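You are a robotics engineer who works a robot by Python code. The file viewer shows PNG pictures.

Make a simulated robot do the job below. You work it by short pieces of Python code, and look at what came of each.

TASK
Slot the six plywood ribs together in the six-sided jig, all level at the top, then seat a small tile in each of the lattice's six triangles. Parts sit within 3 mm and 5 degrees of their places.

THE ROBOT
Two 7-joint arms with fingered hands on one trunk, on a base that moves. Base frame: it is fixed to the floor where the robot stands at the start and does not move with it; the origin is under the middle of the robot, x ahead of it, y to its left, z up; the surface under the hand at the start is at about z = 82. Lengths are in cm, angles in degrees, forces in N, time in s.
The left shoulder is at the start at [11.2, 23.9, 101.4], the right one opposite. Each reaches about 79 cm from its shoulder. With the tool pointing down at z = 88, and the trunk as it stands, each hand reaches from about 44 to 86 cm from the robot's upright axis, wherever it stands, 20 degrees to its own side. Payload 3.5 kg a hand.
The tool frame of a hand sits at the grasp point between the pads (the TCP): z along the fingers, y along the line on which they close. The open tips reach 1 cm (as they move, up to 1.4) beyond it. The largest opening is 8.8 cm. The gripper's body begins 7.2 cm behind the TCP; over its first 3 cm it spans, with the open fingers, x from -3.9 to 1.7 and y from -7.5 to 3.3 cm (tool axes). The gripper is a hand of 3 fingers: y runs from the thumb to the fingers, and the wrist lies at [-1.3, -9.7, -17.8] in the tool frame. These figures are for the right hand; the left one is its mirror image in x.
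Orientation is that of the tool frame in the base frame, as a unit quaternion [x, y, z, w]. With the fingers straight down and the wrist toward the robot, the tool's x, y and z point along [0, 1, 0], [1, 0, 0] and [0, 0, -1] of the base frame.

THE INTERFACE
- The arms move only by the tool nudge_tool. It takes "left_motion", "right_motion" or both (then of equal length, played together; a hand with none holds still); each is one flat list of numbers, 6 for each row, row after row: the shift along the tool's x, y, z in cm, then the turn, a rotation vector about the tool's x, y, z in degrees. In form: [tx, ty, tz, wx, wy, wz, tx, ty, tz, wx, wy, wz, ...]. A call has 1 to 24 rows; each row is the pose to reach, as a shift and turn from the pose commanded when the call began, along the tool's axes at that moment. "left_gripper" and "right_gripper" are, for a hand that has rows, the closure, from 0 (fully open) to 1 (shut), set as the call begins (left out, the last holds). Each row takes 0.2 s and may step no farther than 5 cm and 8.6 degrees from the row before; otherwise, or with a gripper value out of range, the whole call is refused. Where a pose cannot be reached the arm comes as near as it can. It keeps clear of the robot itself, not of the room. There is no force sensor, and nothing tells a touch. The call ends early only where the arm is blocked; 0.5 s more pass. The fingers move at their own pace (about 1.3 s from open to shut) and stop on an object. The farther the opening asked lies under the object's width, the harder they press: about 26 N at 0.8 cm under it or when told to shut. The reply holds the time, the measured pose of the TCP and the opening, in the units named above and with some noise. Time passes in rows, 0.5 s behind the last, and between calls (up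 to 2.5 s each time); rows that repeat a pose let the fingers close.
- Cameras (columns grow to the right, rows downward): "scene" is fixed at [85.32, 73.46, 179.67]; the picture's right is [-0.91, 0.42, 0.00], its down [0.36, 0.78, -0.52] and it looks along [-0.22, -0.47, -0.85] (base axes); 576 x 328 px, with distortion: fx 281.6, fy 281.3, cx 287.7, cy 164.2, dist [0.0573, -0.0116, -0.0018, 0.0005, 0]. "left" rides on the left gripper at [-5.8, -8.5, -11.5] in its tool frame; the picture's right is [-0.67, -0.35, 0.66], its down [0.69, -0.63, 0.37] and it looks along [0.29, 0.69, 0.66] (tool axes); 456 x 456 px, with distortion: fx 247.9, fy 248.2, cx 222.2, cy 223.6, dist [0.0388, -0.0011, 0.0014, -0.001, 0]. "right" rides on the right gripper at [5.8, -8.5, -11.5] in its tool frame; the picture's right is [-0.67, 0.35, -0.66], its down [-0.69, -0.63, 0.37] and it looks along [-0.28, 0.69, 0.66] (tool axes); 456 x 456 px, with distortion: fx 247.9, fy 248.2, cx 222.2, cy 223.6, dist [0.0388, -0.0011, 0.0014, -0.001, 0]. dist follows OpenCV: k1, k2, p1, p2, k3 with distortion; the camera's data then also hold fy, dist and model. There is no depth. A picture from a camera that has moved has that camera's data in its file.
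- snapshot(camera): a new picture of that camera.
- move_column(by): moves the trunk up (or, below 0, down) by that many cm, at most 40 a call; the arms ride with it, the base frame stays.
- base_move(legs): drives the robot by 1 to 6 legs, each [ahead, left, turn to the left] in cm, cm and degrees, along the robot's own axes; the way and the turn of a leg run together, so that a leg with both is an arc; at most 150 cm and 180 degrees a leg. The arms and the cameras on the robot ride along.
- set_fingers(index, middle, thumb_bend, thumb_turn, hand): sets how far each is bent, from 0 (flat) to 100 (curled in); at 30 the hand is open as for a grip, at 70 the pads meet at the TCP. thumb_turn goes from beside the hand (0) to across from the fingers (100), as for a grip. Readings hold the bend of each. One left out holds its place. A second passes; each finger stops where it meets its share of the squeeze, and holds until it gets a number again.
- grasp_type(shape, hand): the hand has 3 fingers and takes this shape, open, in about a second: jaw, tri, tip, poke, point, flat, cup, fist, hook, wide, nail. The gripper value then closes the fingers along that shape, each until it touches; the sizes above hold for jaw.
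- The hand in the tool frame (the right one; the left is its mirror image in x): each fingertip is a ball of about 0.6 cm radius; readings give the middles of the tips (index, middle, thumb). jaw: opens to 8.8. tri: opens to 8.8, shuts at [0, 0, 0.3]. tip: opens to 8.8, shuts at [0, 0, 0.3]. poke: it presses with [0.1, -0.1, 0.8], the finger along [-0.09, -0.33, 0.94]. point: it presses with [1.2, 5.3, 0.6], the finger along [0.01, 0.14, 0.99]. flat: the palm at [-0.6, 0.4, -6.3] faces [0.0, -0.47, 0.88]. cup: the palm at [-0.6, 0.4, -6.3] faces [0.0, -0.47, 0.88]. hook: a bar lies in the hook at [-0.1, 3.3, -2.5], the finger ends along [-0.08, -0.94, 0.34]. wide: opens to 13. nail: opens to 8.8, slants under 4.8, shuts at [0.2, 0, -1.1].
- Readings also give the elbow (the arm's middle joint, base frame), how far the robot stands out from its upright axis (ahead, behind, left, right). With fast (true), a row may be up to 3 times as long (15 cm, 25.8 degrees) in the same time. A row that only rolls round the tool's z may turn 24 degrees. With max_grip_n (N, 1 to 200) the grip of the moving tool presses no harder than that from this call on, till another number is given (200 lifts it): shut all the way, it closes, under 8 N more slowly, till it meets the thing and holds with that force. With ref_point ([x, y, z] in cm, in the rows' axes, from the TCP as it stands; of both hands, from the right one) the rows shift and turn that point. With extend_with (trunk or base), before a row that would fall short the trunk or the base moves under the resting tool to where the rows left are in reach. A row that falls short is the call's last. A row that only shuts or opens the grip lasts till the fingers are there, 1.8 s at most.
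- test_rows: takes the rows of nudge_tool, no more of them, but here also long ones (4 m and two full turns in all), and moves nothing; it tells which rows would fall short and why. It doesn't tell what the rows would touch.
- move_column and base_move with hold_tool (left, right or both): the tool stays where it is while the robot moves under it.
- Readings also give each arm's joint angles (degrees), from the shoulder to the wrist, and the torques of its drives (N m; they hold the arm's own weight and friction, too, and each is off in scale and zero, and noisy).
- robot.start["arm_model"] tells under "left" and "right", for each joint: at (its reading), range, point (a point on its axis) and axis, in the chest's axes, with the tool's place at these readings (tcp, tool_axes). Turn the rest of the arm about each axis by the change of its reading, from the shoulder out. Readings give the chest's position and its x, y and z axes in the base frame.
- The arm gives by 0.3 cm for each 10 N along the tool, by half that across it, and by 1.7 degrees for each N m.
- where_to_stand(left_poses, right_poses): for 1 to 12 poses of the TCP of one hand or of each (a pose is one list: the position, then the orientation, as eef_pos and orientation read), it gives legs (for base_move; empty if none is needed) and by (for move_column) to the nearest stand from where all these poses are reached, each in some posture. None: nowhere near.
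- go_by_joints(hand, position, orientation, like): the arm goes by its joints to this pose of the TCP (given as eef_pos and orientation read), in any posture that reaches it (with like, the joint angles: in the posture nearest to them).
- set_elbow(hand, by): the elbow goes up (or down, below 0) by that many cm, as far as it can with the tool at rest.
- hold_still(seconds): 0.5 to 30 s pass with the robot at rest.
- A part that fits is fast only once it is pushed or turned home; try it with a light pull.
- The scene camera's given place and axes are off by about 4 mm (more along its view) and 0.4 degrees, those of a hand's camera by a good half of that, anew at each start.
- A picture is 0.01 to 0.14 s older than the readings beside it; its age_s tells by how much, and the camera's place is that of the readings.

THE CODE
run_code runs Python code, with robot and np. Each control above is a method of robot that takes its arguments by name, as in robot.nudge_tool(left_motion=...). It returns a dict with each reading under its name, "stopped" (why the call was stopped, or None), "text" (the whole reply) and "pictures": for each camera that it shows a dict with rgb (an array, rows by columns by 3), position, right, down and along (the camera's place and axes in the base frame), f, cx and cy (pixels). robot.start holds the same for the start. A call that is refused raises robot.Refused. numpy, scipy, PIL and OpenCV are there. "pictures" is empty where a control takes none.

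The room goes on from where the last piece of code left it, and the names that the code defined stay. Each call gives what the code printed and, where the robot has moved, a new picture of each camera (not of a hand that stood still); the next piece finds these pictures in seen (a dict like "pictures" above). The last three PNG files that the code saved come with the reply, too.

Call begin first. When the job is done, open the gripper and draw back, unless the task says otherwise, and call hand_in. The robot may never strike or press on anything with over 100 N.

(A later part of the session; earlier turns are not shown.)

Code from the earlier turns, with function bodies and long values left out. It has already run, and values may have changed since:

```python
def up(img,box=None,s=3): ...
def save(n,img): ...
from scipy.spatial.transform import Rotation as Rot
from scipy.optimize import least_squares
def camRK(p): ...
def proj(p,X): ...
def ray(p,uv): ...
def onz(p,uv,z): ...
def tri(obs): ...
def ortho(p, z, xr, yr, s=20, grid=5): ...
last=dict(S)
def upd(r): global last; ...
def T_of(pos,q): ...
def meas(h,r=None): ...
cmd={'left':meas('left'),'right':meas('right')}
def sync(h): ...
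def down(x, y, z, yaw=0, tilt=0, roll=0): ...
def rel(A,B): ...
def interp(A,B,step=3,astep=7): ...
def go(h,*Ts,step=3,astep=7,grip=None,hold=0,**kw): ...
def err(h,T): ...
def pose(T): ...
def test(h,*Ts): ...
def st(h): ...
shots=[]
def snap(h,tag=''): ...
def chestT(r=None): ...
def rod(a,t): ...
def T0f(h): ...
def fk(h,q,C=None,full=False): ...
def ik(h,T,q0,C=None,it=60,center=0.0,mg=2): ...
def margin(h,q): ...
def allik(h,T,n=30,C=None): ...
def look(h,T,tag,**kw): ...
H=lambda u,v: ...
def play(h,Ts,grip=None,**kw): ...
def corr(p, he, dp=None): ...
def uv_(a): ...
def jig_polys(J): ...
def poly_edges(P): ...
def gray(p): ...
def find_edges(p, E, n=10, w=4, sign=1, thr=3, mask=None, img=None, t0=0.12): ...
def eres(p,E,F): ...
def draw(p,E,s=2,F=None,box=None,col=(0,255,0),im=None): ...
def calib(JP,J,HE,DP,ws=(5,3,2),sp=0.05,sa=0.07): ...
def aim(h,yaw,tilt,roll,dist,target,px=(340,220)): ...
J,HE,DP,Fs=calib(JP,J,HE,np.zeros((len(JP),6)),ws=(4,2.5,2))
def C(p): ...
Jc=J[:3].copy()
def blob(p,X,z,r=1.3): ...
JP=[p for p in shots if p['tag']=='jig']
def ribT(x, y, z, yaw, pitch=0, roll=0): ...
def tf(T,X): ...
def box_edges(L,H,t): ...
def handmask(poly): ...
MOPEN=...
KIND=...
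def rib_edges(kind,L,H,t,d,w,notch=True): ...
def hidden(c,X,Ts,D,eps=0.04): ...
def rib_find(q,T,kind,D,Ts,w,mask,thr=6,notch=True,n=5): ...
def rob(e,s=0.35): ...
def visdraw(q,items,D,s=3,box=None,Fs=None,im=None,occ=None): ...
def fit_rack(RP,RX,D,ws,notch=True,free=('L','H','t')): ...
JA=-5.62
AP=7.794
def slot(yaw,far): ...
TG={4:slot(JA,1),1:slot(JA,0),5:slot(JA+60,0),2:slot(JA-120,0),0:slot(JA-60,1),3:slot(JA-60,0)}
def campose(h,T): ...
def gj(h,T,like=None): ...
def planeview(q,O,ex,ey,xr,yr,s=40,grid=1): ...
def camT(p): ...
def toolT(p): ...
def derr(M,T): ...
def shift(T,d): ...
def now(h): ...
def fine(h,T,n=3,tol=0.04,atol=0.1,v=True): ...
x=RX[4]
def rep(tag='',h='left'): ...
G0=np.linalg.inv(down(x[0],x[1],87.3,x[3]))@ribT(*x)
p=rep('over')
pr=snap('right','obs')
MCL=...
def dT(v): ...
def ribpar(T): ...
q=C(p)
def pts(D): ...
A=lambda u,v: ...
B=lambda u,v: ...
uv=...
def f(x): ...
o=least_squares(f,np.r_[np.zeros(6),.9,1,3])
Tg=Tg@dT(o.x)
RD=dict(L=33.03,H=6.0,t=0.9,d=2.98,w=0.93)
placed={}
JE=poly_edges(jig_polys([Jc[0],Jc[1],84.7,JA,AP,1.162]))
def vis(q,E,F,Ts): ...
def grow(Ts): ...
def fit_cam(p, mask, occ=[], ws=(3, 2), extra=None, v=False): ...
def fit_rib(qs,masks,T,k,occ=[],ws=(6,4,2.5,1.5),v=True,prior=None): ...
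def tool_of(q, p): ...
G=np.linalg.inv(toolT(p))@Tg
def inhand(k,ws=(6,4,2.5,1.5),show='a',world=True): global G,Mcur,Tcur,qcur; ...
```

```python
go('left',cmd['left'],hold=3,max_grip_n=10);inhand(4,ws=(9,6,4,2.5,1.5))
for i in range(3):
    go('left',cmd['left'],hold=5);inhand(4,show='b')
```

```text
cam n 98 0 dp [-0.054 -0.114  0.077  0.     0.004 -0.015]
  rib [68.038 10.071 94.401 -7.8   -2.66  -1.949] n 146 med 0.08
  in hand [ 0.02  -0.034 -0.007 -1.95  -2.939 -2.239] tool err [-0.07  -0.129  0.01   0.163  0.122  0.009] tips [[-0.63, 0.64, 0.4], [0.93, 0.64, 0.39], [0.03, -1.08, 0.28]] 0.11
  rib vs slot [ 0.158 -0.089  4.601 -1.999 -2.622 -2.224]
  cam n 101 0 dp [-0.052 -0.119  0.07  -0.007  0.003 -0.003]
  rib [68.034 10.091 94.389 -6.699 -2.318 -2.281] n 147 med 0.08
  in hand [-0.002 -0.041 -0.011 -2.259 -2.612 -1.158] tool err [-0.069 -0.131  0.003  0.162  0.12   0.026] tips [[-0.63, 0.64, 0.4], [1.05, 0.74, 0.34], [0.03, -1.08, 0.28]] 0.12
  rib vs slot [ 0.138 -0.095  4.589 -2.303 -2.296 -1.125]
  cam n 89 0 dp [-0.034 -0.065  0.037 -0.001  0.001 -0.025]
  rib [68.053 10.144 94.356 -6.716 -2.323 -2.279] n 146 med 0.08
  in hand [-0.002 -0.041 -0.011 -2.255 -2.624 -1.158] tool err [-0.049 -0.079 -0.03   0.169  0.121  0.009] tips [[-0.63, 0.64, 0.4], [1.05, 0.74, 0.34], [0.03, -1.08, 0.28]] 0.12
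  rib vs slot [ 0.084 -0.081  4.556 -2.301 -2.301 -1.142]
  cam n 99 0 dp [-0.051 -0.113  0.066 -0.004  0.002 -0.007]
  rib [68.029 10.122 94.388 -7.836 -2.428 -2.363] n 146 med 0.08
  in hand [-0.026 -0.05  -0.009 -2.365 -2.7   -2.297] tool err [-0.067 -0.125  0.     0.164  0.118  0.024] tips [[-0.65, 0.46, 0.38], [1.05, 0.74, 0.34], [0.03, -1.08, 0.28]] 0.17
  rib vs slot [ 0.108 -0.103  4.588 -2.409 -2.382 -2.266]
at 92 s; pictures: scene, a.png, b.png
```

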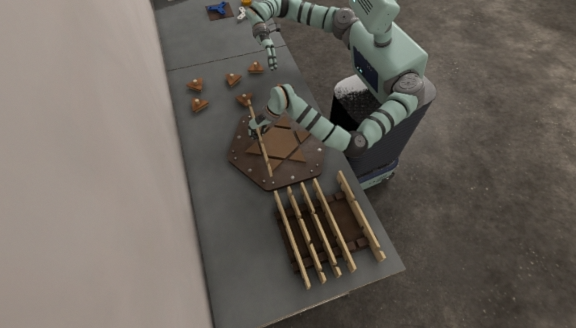

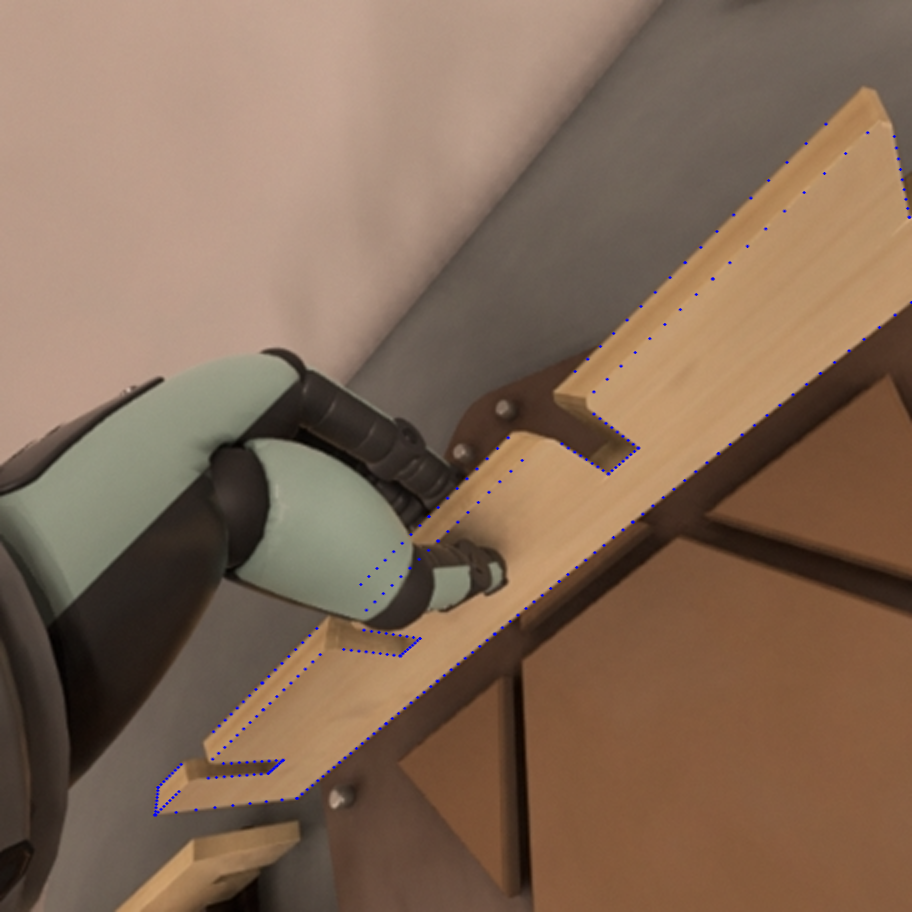

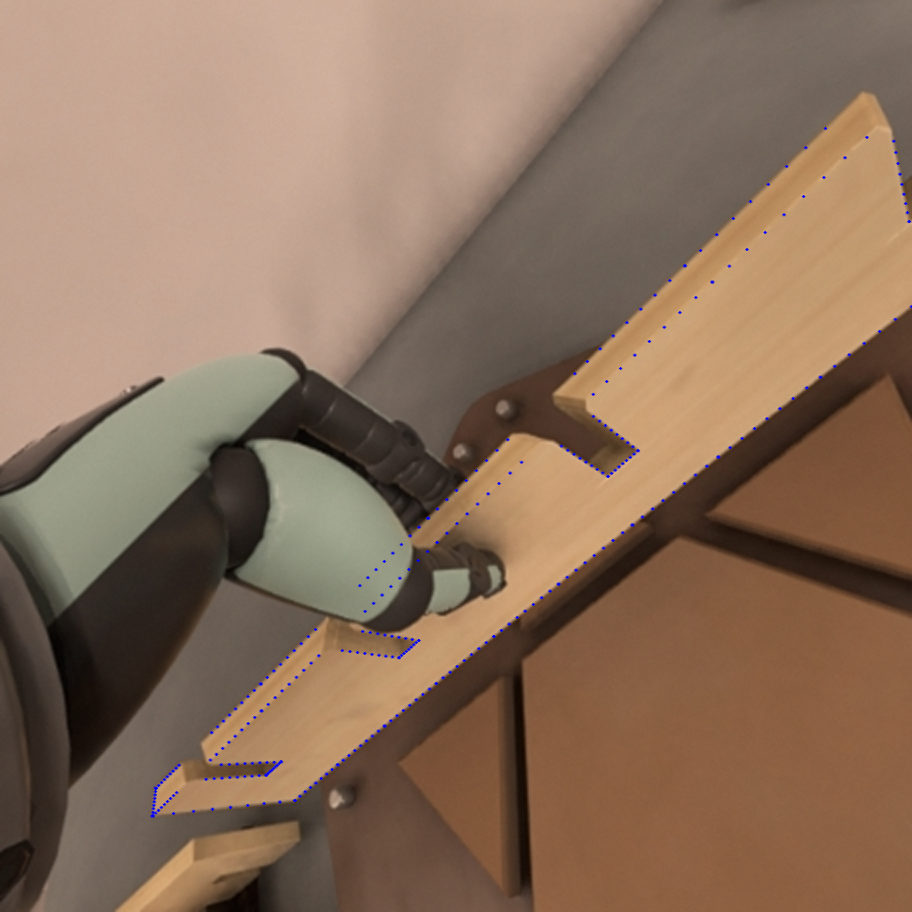

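```python
QJ=[corr(p,HE[p['cam']],DP[i]) for i,p in enumerate(JP)]
def pinblob(q,X,r=0.8):
    u=proj(q,X[None])[0]
    if not(15<u[0]<440 and 15<u[1]<440) or (q['cam']=='left' and MOPEN[int(u[1]),int(u[0])]) or np.linalg.norm(q['position']-X)>42:return None
    im=ortho(q,X[2],(X[0]-r,X[0]+r),(X[1]-r,X[1]+r),40,0).astype(float)[...,0]
    m=im>np.percentile(im,30)+28
    if not 450<m.sum()<1000: return None
    rr,cc=np.nonzero(m);return proj(q,np.array([[X[0]+r-rr.mean()/40,X[1]+r-cc.mean()/40,X[2]]]))[0],np.sqrt(m.sum()/np.pi)/40
for k,T in TG.items():
    for s in(-1,1):
        X=tf(T,[s*17.05,0,0]);X[2]=85.2
        ob=[(q,pinblob(q,X)) for q in QJ];rs=[o[1][1] for o in ob if o[1] is not None];ob=[(o[0],o[1][0]) for o in ob if o[1] is not None]
        if len(ob)>2:
            Y,e=tri(ob);print(k,s,len(ob),tf(np.linalg.inv(T),Y),Y[2],np.mean(rs),np.abs(e).mean())
save('a.png',planeview(qcur,tf(TG[4],[0,0,-5.1]),TG[4][:3,0],-TG[4][:3,1],(-19,14),(-4,4),40))
```

```text
4 -1 3 [-17.065   0.048  -5.174] 84.62563598393831 0.4033103338886573 0.16666666666666666
1 -1 5 [-17.086   0.021  -5.1  ] 84.70008229662173 0.3970328173905643 0.1
1 1 4 [17.051  0.001 -5.038] 84.76160851293074 0.4012066798545141 0.15000000000000002
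2 1 6 [17.052 -0.018 -5.088] 84.71194751400076 0.3976275436562335 0.11666666666666668
0 1 4 [17.056  0.    -5.05 ] 84.7495879877163 0.3978283428218946 0.17500000000000002
3 -1 3 [-17.109   0.041  -5.151] 84.6487508584643 0.38659180732373494 0.11666666666666668
at 92 s; pictures: a.png
```

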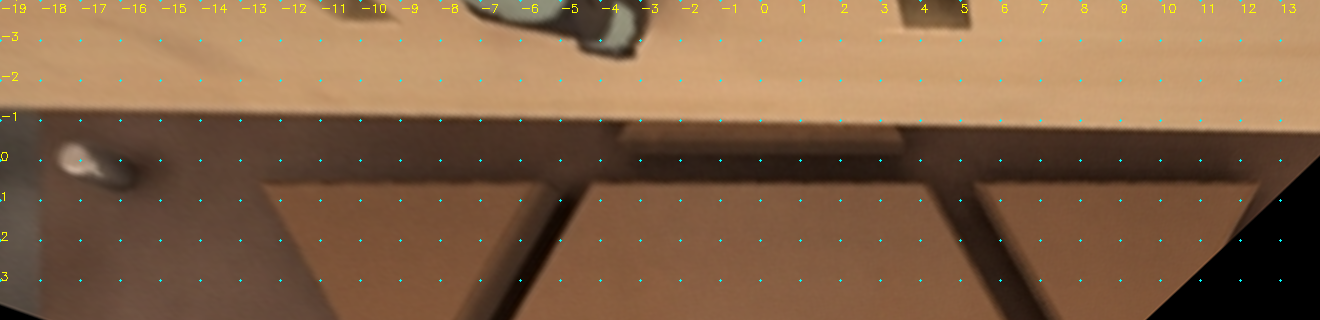

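```python
def servo(k,h,off=(0,0,0,0,0,0),step=1,hold=2,**kw):
    Td=TG[k]@dT(np.array(off,float)+[0,0,h,0,0,0])
    go('left',Td@np.linalg.inv(Tcur)@cmd['left'],step=step,astep=2,hold=hold,**kw)
    return inhand(k)
servo(4,2.0,(0,0.05,0,0,0,-0.5))
servo(4,1.2,(0,0.05,0,0,0,0),step=0.5);
```

```text
cam n 78 0 dp [-0.021 -0.051  0.007  0.013  0.004 -0.042]
  rib [68.136 10.336 91.826 -6.345  0.155  0.163] n 148 med 0.09
  in hand [-0.032 -0.05  -0.004 -2.578 -2.738 -2.57 ] tool err [-0.109 -0.007  0.014  0.307 -0.279  0.079] tips [[-0.65, 0.46, 0.38], [1.05, 0.74, 0.34], [0.03, -1.08, 0.28]] 0.17
  rib vs slot [-0.115 -0.018  2.026  0.164  0.154 -0.726]
  cam n 79 0 dp [ 0.059 -0.085  0.015 -0.046 -0.016  0.038]
  rib [68.215 10.214 91.004 -5.96  -0.513 -0.232] n 147 med 0.09
  in hand [-0.035 -0.048 -0.006 -2.61  -2.862 -2.618] tool err [-0.094 -0.022  0.02  -0.056 -0.035 -0.211] tips [[-0.65, 0.46, 0.38], [1.05, 0.74, 0.34], [0.03, -1.08, 0.28]] 0.17
  rib vs slot [-0.002  0.072  1.204 -0.234 -0.512 -0.341]
at 94 s; pictures: scene, left, a.png
```

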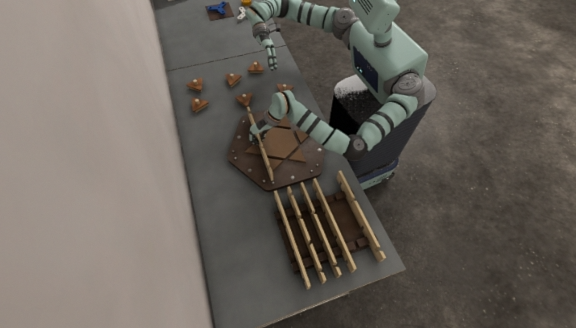

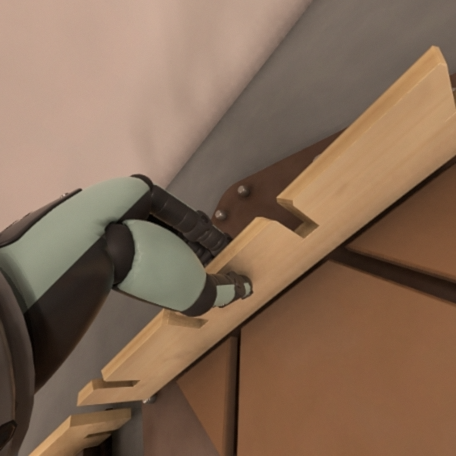

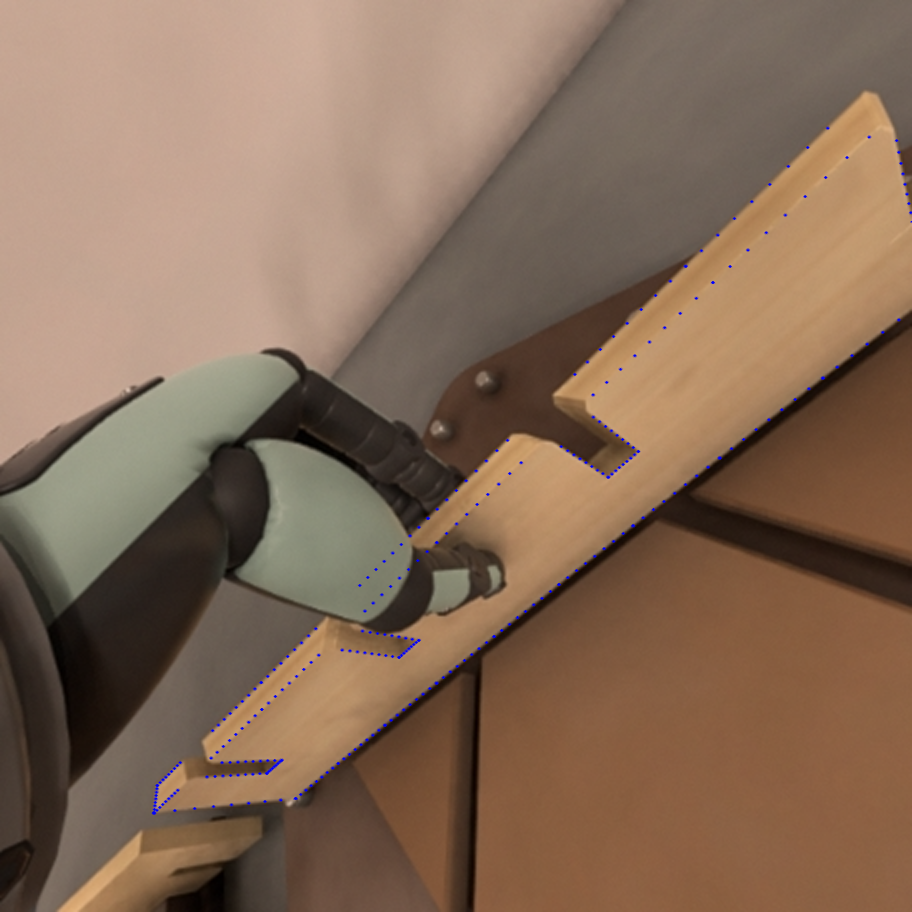

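```python
go('left',shift(cmd['left'],[0,0,-0.6]),step=0.2,hold=1);inhand(4);rep();
```

```text
cam n 60 0 dp [ 0.063 -0.019  0.152  0.042 -0.035 -0.013]
  rib [68.326 10.28  90.406 -6.056 -0.874  0.171] n 145 med 0.15
  in hand [-0.062 -0.053 -0.001 -2.291 -3.301 -2.717] tool err [ 0.023  0.019  0.016  0.004 -0.118 -0.191] tips [[-0.65, 0.46, 0.38], [1.05, 0.74, 0.34], [0.03, -1.08, 0.28]] 0.17
  rib vs slot [-0.078  0.177  0.606  0.168 -0.875 -0.435]
 cam [-0.047  0.032 -0.146 -0.039 -0.083 -0.177] | eef [-0.124  0.004 -0.116] w 0.17 tq [16.84, 5.63, 7.1, 2.37, -0.15, 0.15, 0.12]
at 95 s; pictures: scene, left, a.png
```

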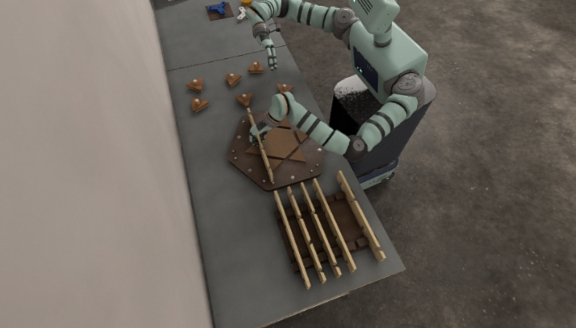

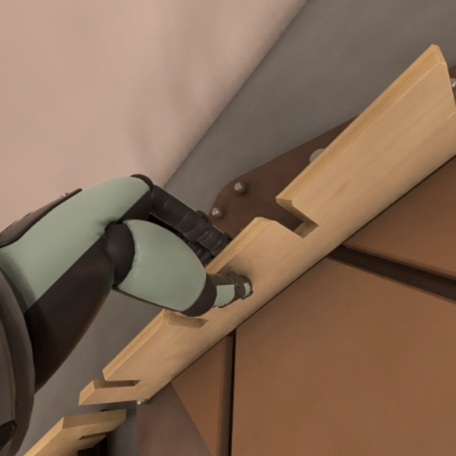

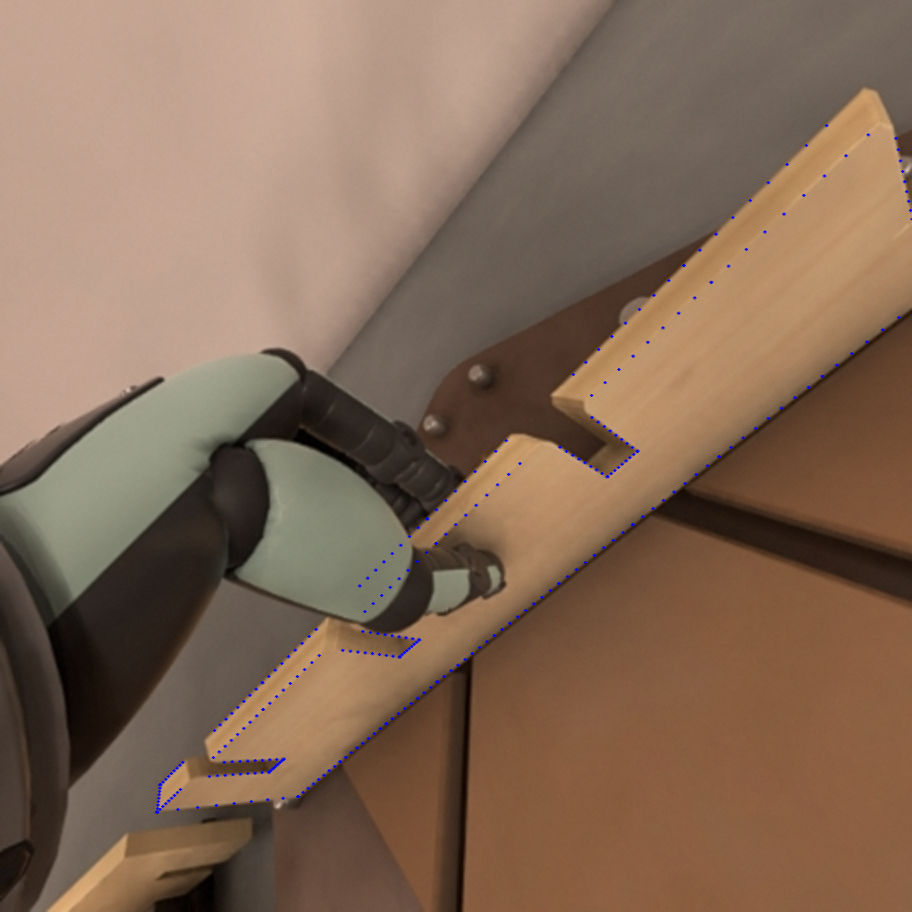

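```python
MR=MOPEN[:,::-1].copy()
MR=handmask([[(218,208),(300,168),(380,182),(456,215),(456,456),(400,456),(380,375),(322,288),(250,328),(205,356),(165,370),(150,345),(180,305),(228,275),(240,240),(222,228)]])
def robs(k,T=None,ws=(4,2.5,1.5),show='b',box=(0,200,300,456)):
    pr=snap('right','obs');gray(pr);T=Tcur if T is None else T
    qr=fit_cam(pr,MR,[T],v=True)
    if show: save(show+'.png',visdraw(qr,[(T,KIND[k])]+[(TT,KIND[j]) for j,TT in placed.items()],RD,4,box))
    return qr
qr=robs(4)
save('a.png',up(qr['rgb'],(100,360,220,456),8))
```

```text
cam n 199 0 dp [ 0.07  -0.055 -0.083 -0.102  0.008 -0.036]
at 95 s; pictures: b.png, a.png
```

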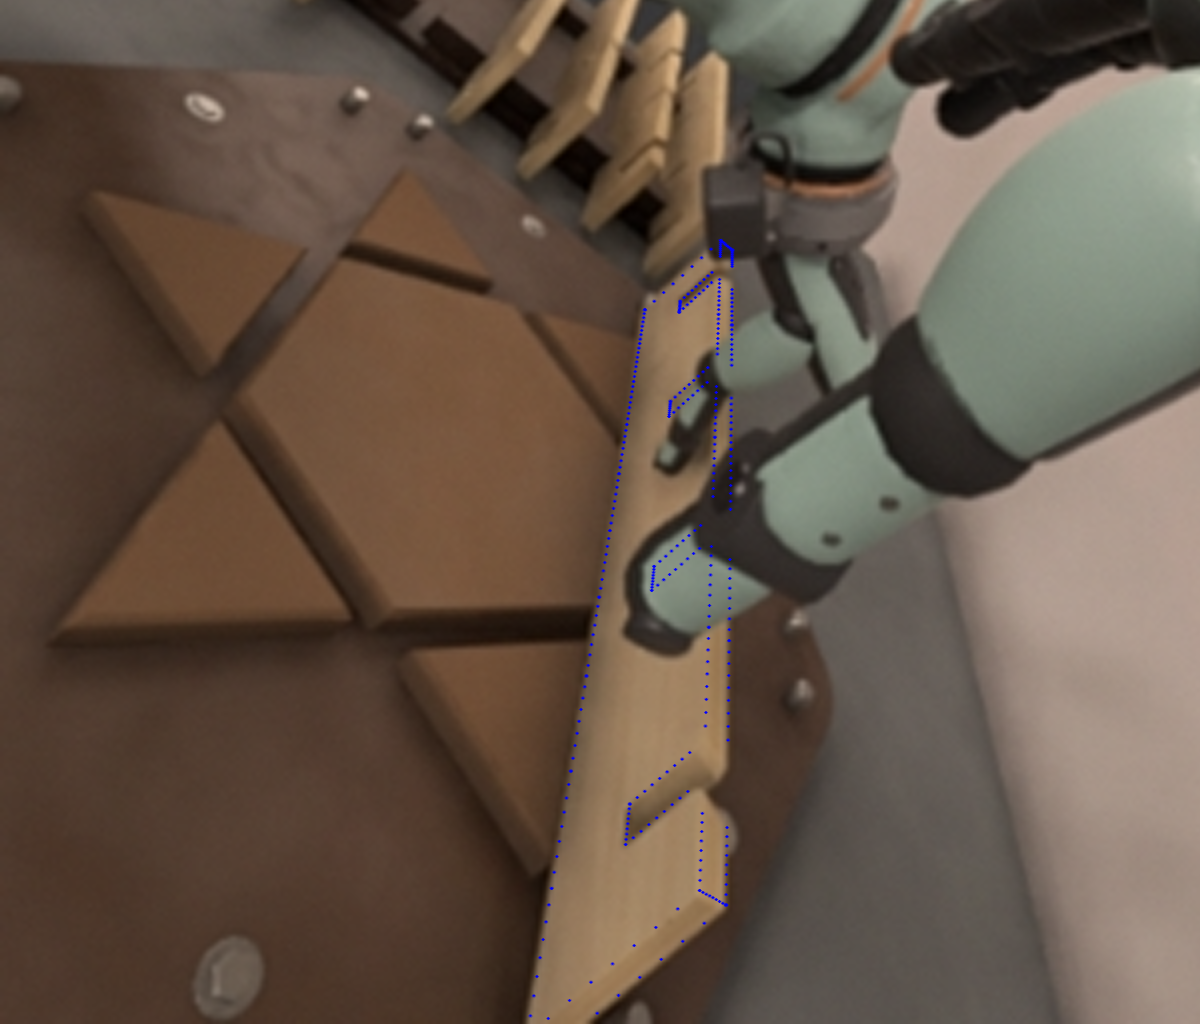

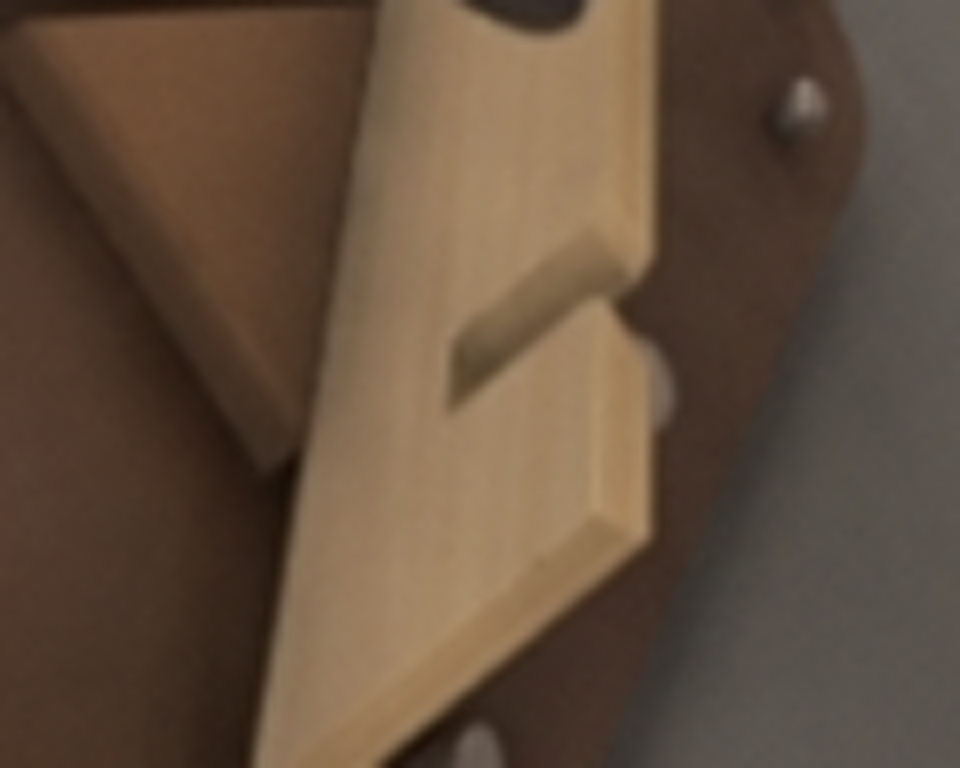

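```python
def joint(ps,masks,T,k,ws=(3,2,1.5),v=True):
    Ts=list(placed.values());E0=rib_edges(KIND[k],**RD)
    Er=np.concatenate([tf(TT,rib_edges(KIND[j],**RD)) for j,TT in placed.items()]) if placed else np.zeros((0,2,3))
    big={**RD,'t':RD['t']+0.7,'H':RD['H']+0.5,'L':RD['L']+0.4}
    dps=np.zeros((len(ps),6))
    for p in ps: gray(p)
    for w in ws:
        FF=[]
        for p,m,dp in zip(ps,masks,dps):
            q=corr(p,HE[p['cam']],dp)
            F=find_edges(q,JE,n=12,w=w,mask=m,thr=4)
            if len(F):
                i=F[:,0].astype(int);X=JE[i,0]+(JE[i,1]-JE[i,0])*F[:,1:2]
                F=F[~hidden(q['position'],X,[shift(TT,[0,0,.25]) for TT in Ts+[T]],big)]
            F2=vis(q,Er,find_edges(q,Er,n=4,w=w,sign=0,thr=6,mask=m,t0=0.18),Ts+[T]) if placed else np.zeros((0,7))
            F3=rib_find(q,T,KIND[k],RD,Ts+[T],w,m,thr=4)
            if len(F3):
                E=tf(T,E0);i=F3[:,0].astype(int);X=E[i,0]+(E[i,1]-E[i,0])*F3[:,1:2];F3=F3[X[:,2]>84.75]
            if len(F2):
                i=F2[:,0].astype(int);X=Er[i,0]+(Er[i,1]-Er[i,0])*F2[:,1:2];F2=F2[X[:,2]>84.75]
            FF.append((F,F2,F3))
        def f(x):
            E=tf(T@dT(x),E0);r=[x[:6]/np.array([1,1,1,5,5,5])]
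            for j,(p,(F,F2,F3)) in enumerate(zip(ps,FF)):
                dp=x[6+6*j:12+6*j];q=corr(p,HE[p['cam']],dp);r.append(dp/0.08)
                for EE,FX in((JE,F),(Er,F2),(E,F3)):
                    if len(FX): r.append(0.5*rob(eres(q,EE,FX)))
            return np.concatenate(r)
        o=least_squares(f,np.r_[np.zeros(6),dps.ravel()],max_nfev=25);T=T@dT(o.x);dps=o.x[6:].reshape(-1,6)
    qs=[corr(p,HE[p['cam']],dp) for p,dp in zip(ps,dps)]
    if v:
        sd=np.sqrt(np.diag(np.linalg.inv(o.jac.T@o.jac)))[:6]
        print('  n',[[len(a) for a in F] for F in FF],'med',['%.2f'%np.median(np.abs(eres(q,tf(T,E0),F[2]))) for q,F in zip(qs,FF) if len(F[2])],'sd',sd)
    return T,qs
USE_R=True
def inhand(k,ws=(6,4,2.5,1.5),show=True):
    global G,Tcur,qcur,Mcur,qsc
    p=now('left');gray(p);T=toolT(p)@G
    T=fit_rib([C(p)],[MCL],T,k,ws=ws,v=False,occ=list(placed.values()))
    ps=[p];ms=[MCL]
    if USE_R: ps.append(snap('right','obs'));shots.pop();ms.append(MR)
    T,qsc=joint(ps,ms,T,k);qcur=qsc[0]
    Mcur=tool_of(qcur,p);G=np.linalg.inv(Mcur)@T;Tcur=T
    print('  in hand',rel(G0,G),'tool err',derr(Mcur,cmd['left']),'w',last['left_width'])
    d=rel(TG[k],T);print('  RIB vs slot',d,' bottom xy',tf(np.linalg.inv(TG[k])@T,[0,0,-6])[:2],'tq',last['left_joint torques'][:4])
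    if show:
        for n,q in zip('ab',qsc): save(n+'.png',visdraw(q,[(T,KIND[k])]+[(TT,KIND[j]) for j,TT in placed.items()],RD,2))
    return T
inhand(4,show=False);
```

```text
n [[65, 0, 100], [191, 0, 81]] med ['0.17', '0.20'] sd [0.032 0.033 0.038 0.387 0.094 0.092]
  in hand [-0.06   0.007 -0.072 -2.576 -3.04  -2.483] tool err [ 0.026  0.023  0.003  0.049 -0.121 -0.194] w 0.17
  RIB vs slot [-0.085  0.243  0.525 -0.119 -0.579 -0.193]  bottom xy [-0.024  0.23 ] tq [16.84, 5.63, 7.1, 2.37]
at 95 s; pictures: none, as the robot has not moved
```

```python
go('left',shift(cmd['left'],[-0.05,0,-0.3]),step=0.15,hold=1);inhand(4,show=False)
go('left',shift(cmd['left'],[0,0,-0.35]),step=0.15,hold=1);inhand(4);
```

```text
n [[56, 0, 104], [189, 0, 83]] med ['0.13', '0.24'] sd [0.025 0.024 0.028 0.357 0.079 0.073]
  in hand [-0.07  -0.053 -0.011 -1.995 -3.999 -2.397] tool err [ 0.048  0.044  0.094  0.081 -0.079 -0.155] w 0.17
  RIB vs slot [-0.107  0.15   0.374  0.439 -1.5   -0.101]  bottom xy [0.05  0.196] tq [16.26, 5.64, 7.03, 2.34]
  n [[30, 0, 105], [193, 0, 71]] med ['0.15', '0.20'] sd [0.028 0.03  0.028 0.347 0.08  0.081]
  in hand [-0.104 -0.055  0.078 -1.528 -3.902 -2.388] tool err [-0.068  0.014  0.363 -0.002 -0.24  -0.16 ] w 0.17
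  RIB vs slot [-0.098  0.027  0.383  1.072 -1.46  -0.107]  bottom xy [0.055 0.139] tq [13.21, 2.61, 4.6, 1.58]
at 97 s; pictures: scene, left, a.png, b.png
```

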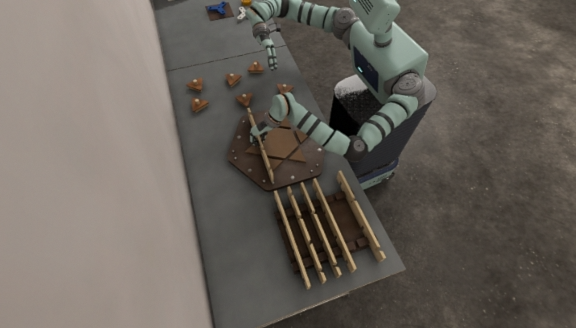

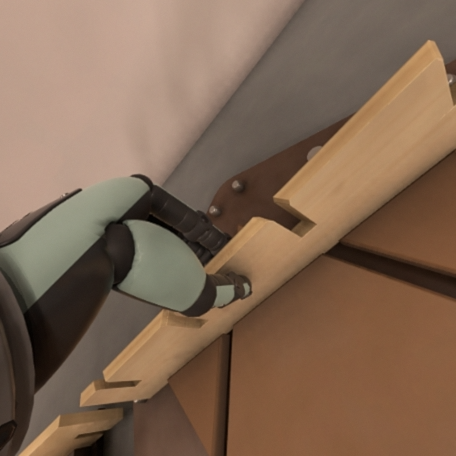

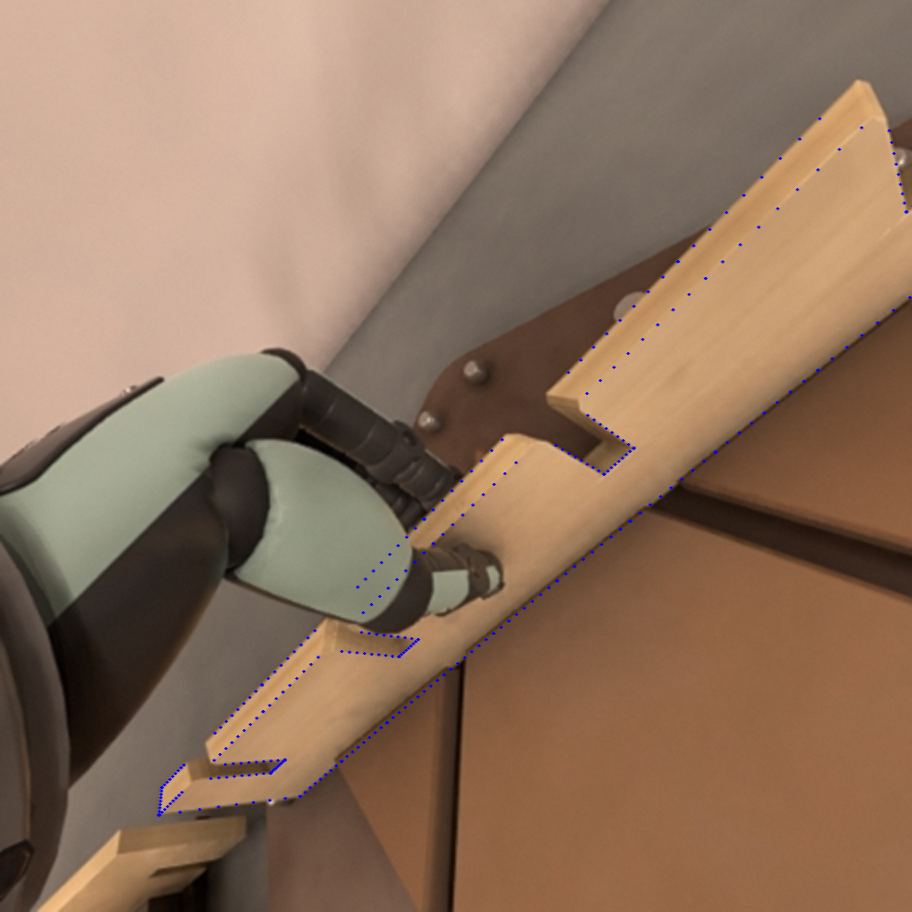

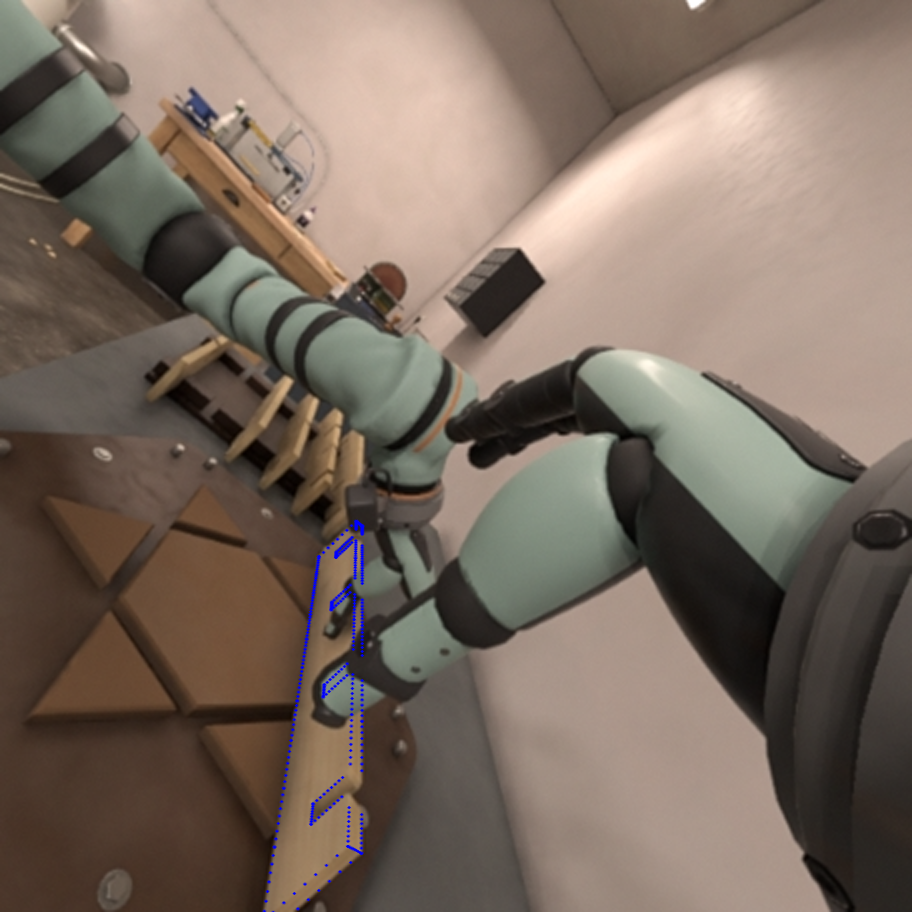

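```python
go('left',shift(cmd['left'],[0,0,0.35]),step=0.2)
go('left',shift(cmd['left'],-TG[4][:3,0]*0.15),step=0.1,hold=1);inhand(4,show=False)
Tm=TG[4]@dT(np.array([0,0,0,0,0.8,0]))@np.linalg.inv(TG[4])
go('left',shift(Tm@cmd['left'],[0,0,-0.2]),step=0.1,astep=0.4,hold=1);inhand(4,show=False)
save('a.png',up(qsc[0]['rgb'],(60,350,200,440),7))
save('b.png',up(qsc[1]['rgb'],(100,360,220,456),8))
```

```text
n [[49, 0, 106], [190, 0, 87]] med ['0.16', '0.22'] sd [0.026 0.023 0.029 0.334 0.083 0.073]
  in hand [-0.089 -0.16   0.004  0.202 -3.092 -1.841] tool err [-0.074 -0.034 -0.034  0.008 -0.069 -0.196] w 0.1
  RIB vs slot [-0.184 -0.07   0.258  2.625 -0.634  0.387]  bottom xy [-0.118  0.205] tq [16.29, 5.67, 7.26, 2.24]
  n [[51, 0, 106], [185, 0, 81]] med ['0.14', '0.21'] sd [0.025 0.023 0.029 0.336 0.082 0.074]
  in hand [-0.084 -0.121 -0.003 -1.212 -3.516 -1.739] tool err [ 0.015 -0.024  0.024  0.167 -0.253 -0.199] w 0.1
  RIB vs slot [-0.191  0.052  0.112  1.397 -0.114  0.498]  bottom xy [-0.179  0.198] tq [17.1, 5.2, 6.91, 1.61]
at 99 s; pictures: scene, a.png, b.png
```

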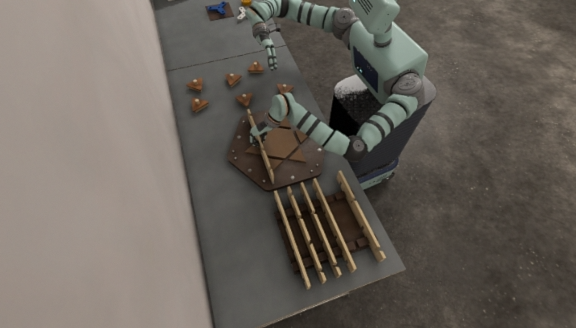

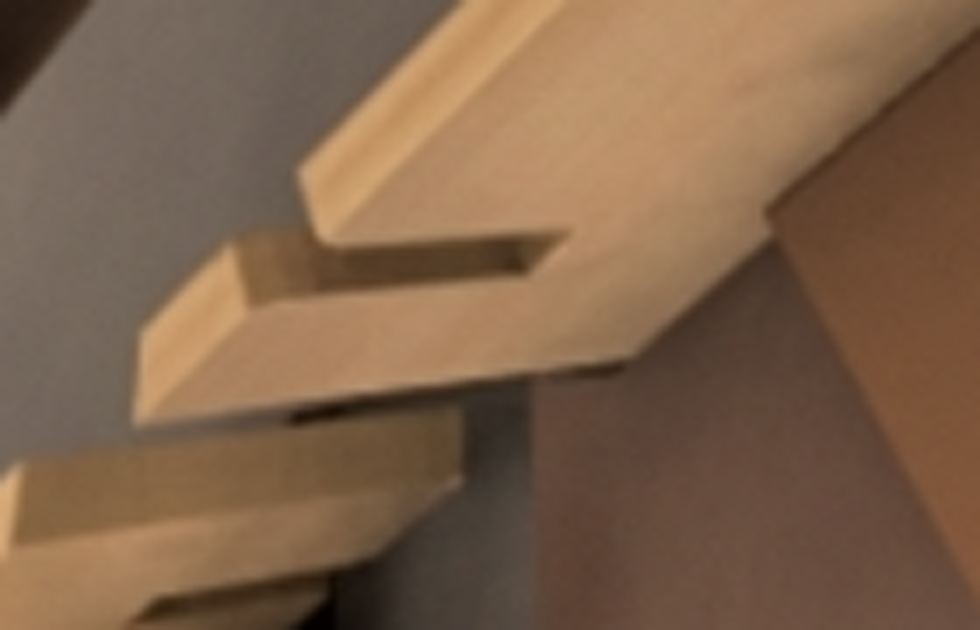

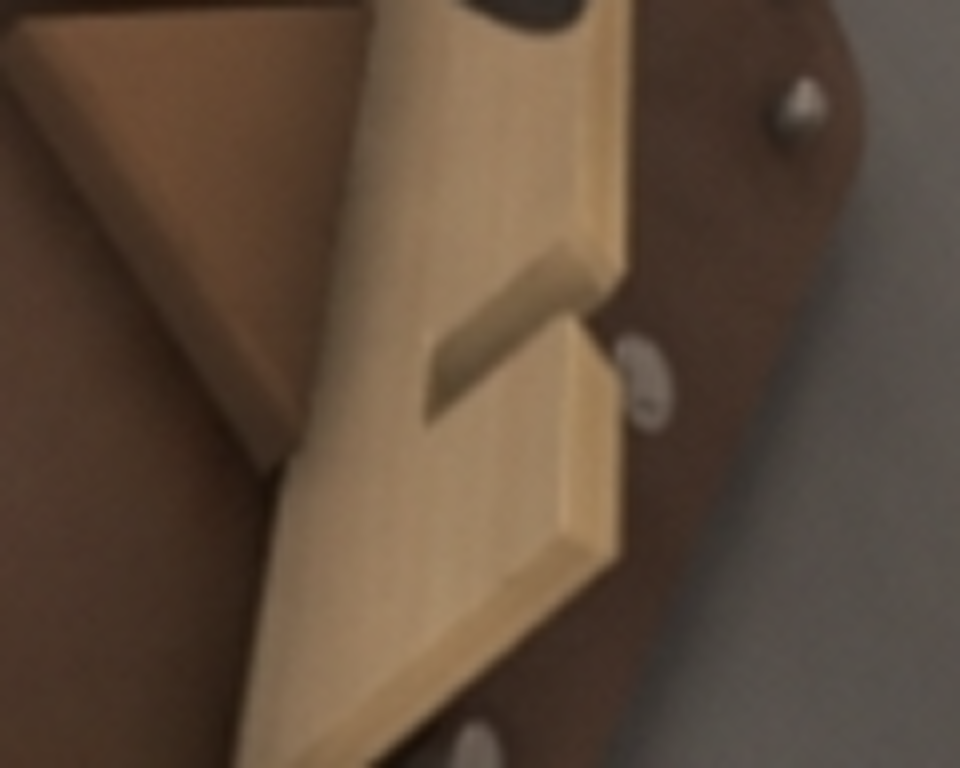

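```python
go('left',shift(cmd['left'],TG[4][:3,0]*0.1-TG[4][:3,1]*0.03+[0,0,-0.15]),step=0.1,hold=1);inhand(4,show=False)
go('left',cmd['left'],grip=0.72,hold=3);inhand(4,show=False)
go('left',shift(cmd['left'],[0,0,4]),step=1)
go('left',down(60,12,99,JA),hold=2);p=now('left')
MH=handmask([[(0,222),(70,186),(140,170),(200,195),(242,235),(238,256),(215,275),(262,285),(262,312),(190,334),(110,296),(40,395),(35,456),(0,456)]])
pr=snap('right','obs')
T,qs=joint([p,pr],[MH,MR],Tcur,4,ws=(4,3,2,1.5));print(rel(TG[4],T))
save('a.png',visdraw(qs[0],[(T,KIND[4])],RD,2))
```

```text
n [[56, 0, 106], [192, 0, 75]] med ['0.11', '0.21'] sd [0.023 0.022 0.028 0.348 0.081 0.073]
  in hand [-0.094 -0.125  0.008 -1.097 -3.359 -1.912] tool err [ 0.05  -0.074 -0.014  0.239 -0.292 -0.22 ] w 0.1
  RIB vs slot [-0.052  0.056 -0.064  1.535  0.125  0.302]  bottom xy [-0.066  0.217] tq [16.6, 4.77, 6.84, 2.08]
  n [[56, 0, 97], [191, 0, 73]] med ['0.10', '0.26'] sd [0.024 0.024 0.028 0.378 0.08  0.076]
  in hand [-0.1    0.003 -0.023 -2.362 -3.313 -1.931] tool err [ 0.037 -0.093 -0.004  0.219 -0.295 -0.213] w 2.52
  RIB vs slot [-0.045  0.173 -0.078  0.276  0.125  0.33 ]  bottom xy [-0.058  0.202] tq [15.92, 5.21, 6.83, 2.03]
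  n [[162, 0, 98], [189, 0, 110]] med ['0.17', '0.15'] sd [0.018 0.028 0.034 0.537 0.118 0.098]
[-0.003  0.118 -0.102  1.109  0.148  0.393]
at 104 s; pictures: scene, left, a.png
```

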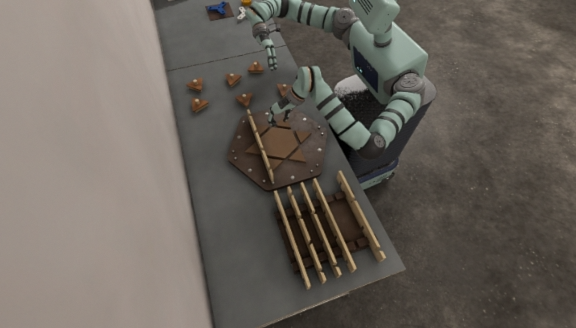

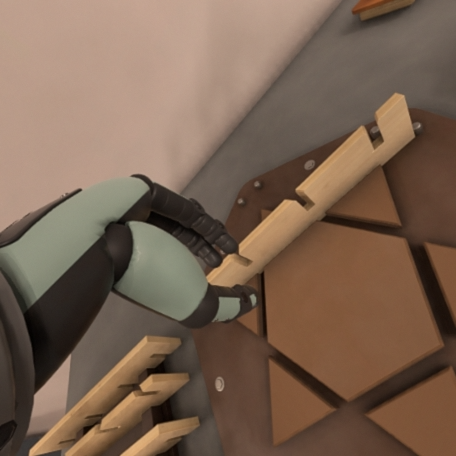

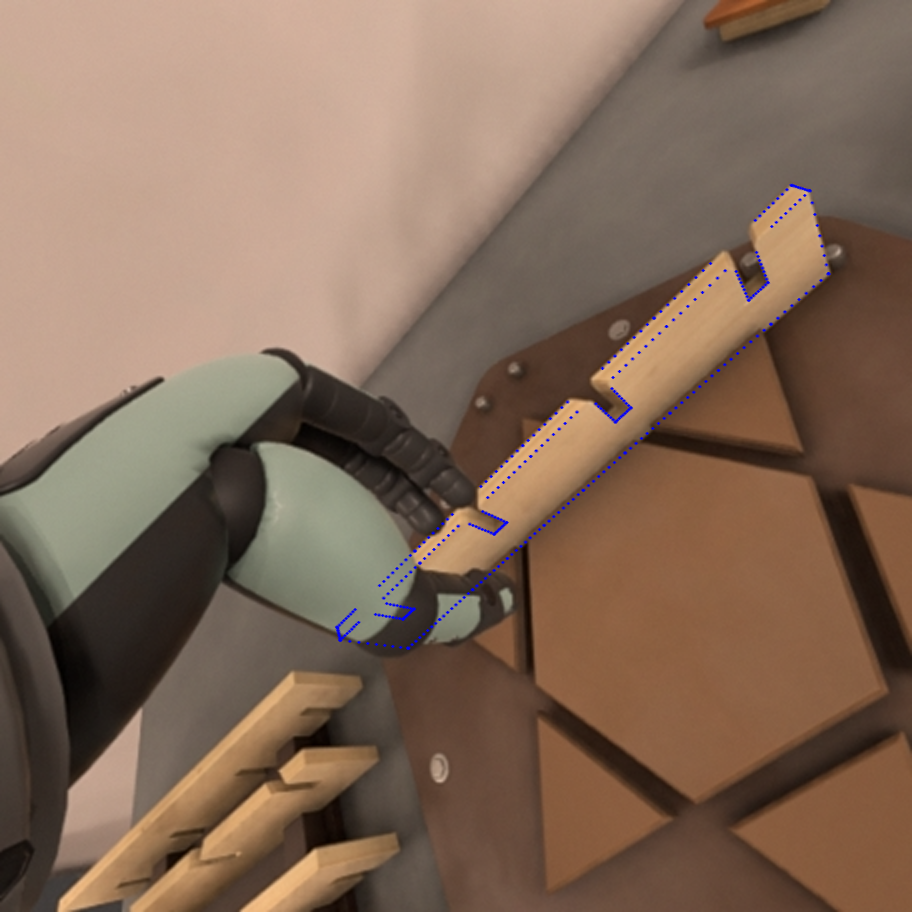

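```python
L=[down(66,22,101,-45),down(68,20,100,-70,0,-15),down(68,12,102,-10,20,0),down(66,24,103,-10,15,0)]
t=test('left',*L);print(t)
if 'every row' in t:
    ps=[look('left',TT,'A1') for TT in L]
    save('b.png',np.vstack([np.hstack([p['rgb'] for p in ps[:2]]),np.hstack([p['rgb'] for p in ps[2:]])]))
    T,qs=joint(ps+[p,pr],[MH]*5+[MR],T,4,ws=(3,2,1.5));print(rel(TG[4],T))
```

```text
every row is in reach
left fingertips at the last pose, as now bent (base frame): [[67.4, 23.2, 102.1], [67.7, 24.7, 102.2], [64.0, 24.3, 103.3]]
left t 105.6 pos [ 66.03  21.9  100.93] yaw -44.97 z [ 0.004  0.002 -1.   ] err [ 0.03  -0.1   -0.07   0.088 -0.212  0.028] w 2.49 q [89.3, 53.5, -22.7, 74.3, 115.7, -113.3, 25.7]
STOPPED None
['left hand out of reach, approached as far as the arm can: row 8 (row 8: the arm is stretched; short by 0.4 cm and 1.0 degrees)']
Traceback (most recent call last):
  File "code40", line 5, in <module>
    ps=[look('left',TT,'A1') for TT in L]
        ~~~~^^^^^^^^^^^^^^^^
  File "code7", line 4, in look
    go(h,T,hold=3,**kw); st(h); return snap(h,tag)
    ~~^^^^^^^^^^^^^^^^^
  File "code4", line 32, in go
    return play(h,L,grip,**kw)
  File "code11", line 12, in play
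    print('STOPPED',r['stopped']); print([l for l in r['text'].split('\n') if 'short' in l or 'stop' in l]); sync(h); raise RuntimeError('stopped')
                                                                                                                      ^^^^^^^^^^^^^^^^^^^^^^^^^^^^^
RuntimeError: stopped
at 108 s; pictures: scene, left
```

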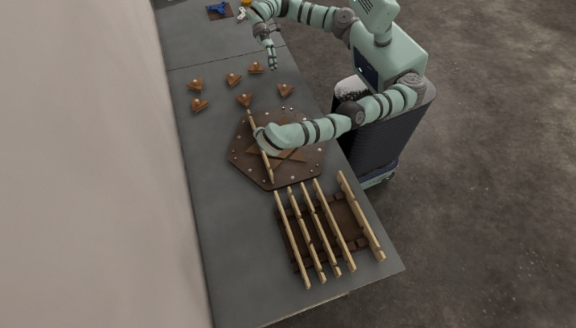

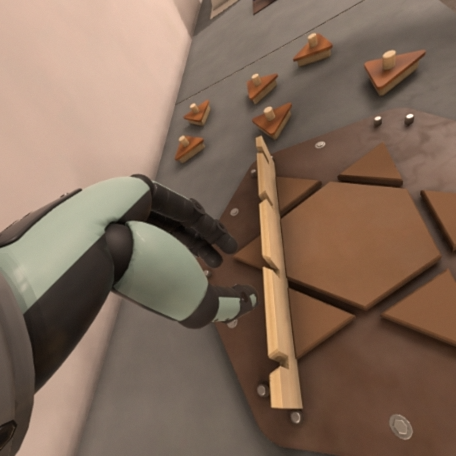

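```python
p2=now('left');ps=[shots[-1],p2]
T,qs=joint(ps+[p,pr],[MH]*3+[MR],T,4,ws=(3,2,1.5));print(rel(TG[4],T))
im=visdraw(qs[1],[(T,KIND[4])],RD,6)
save('a.png',im[260*6:440*6,220*6:370*6])
save('b.png',np.vstack([planeview(qs[1],tf(TG[4],[0,0,z]),TG[4][:3,0],-TG[4][:3,1],(-19,14),(-3,3),40) for z in(-5.1,0)]))
```

```text
n [[112, 0, 145], [178, 0, 143], [158, 0, 99], [189, 0, 109]] med ['0.13', '0.13', '0.15', '0.17'] sd [0.012 0.017 0.025 0.295 0.093 0.06 ]
[ 0.026  0.123 -0.057  0.968  0.038  0.282]
at 108 s; pictures: a.png, b.png
```

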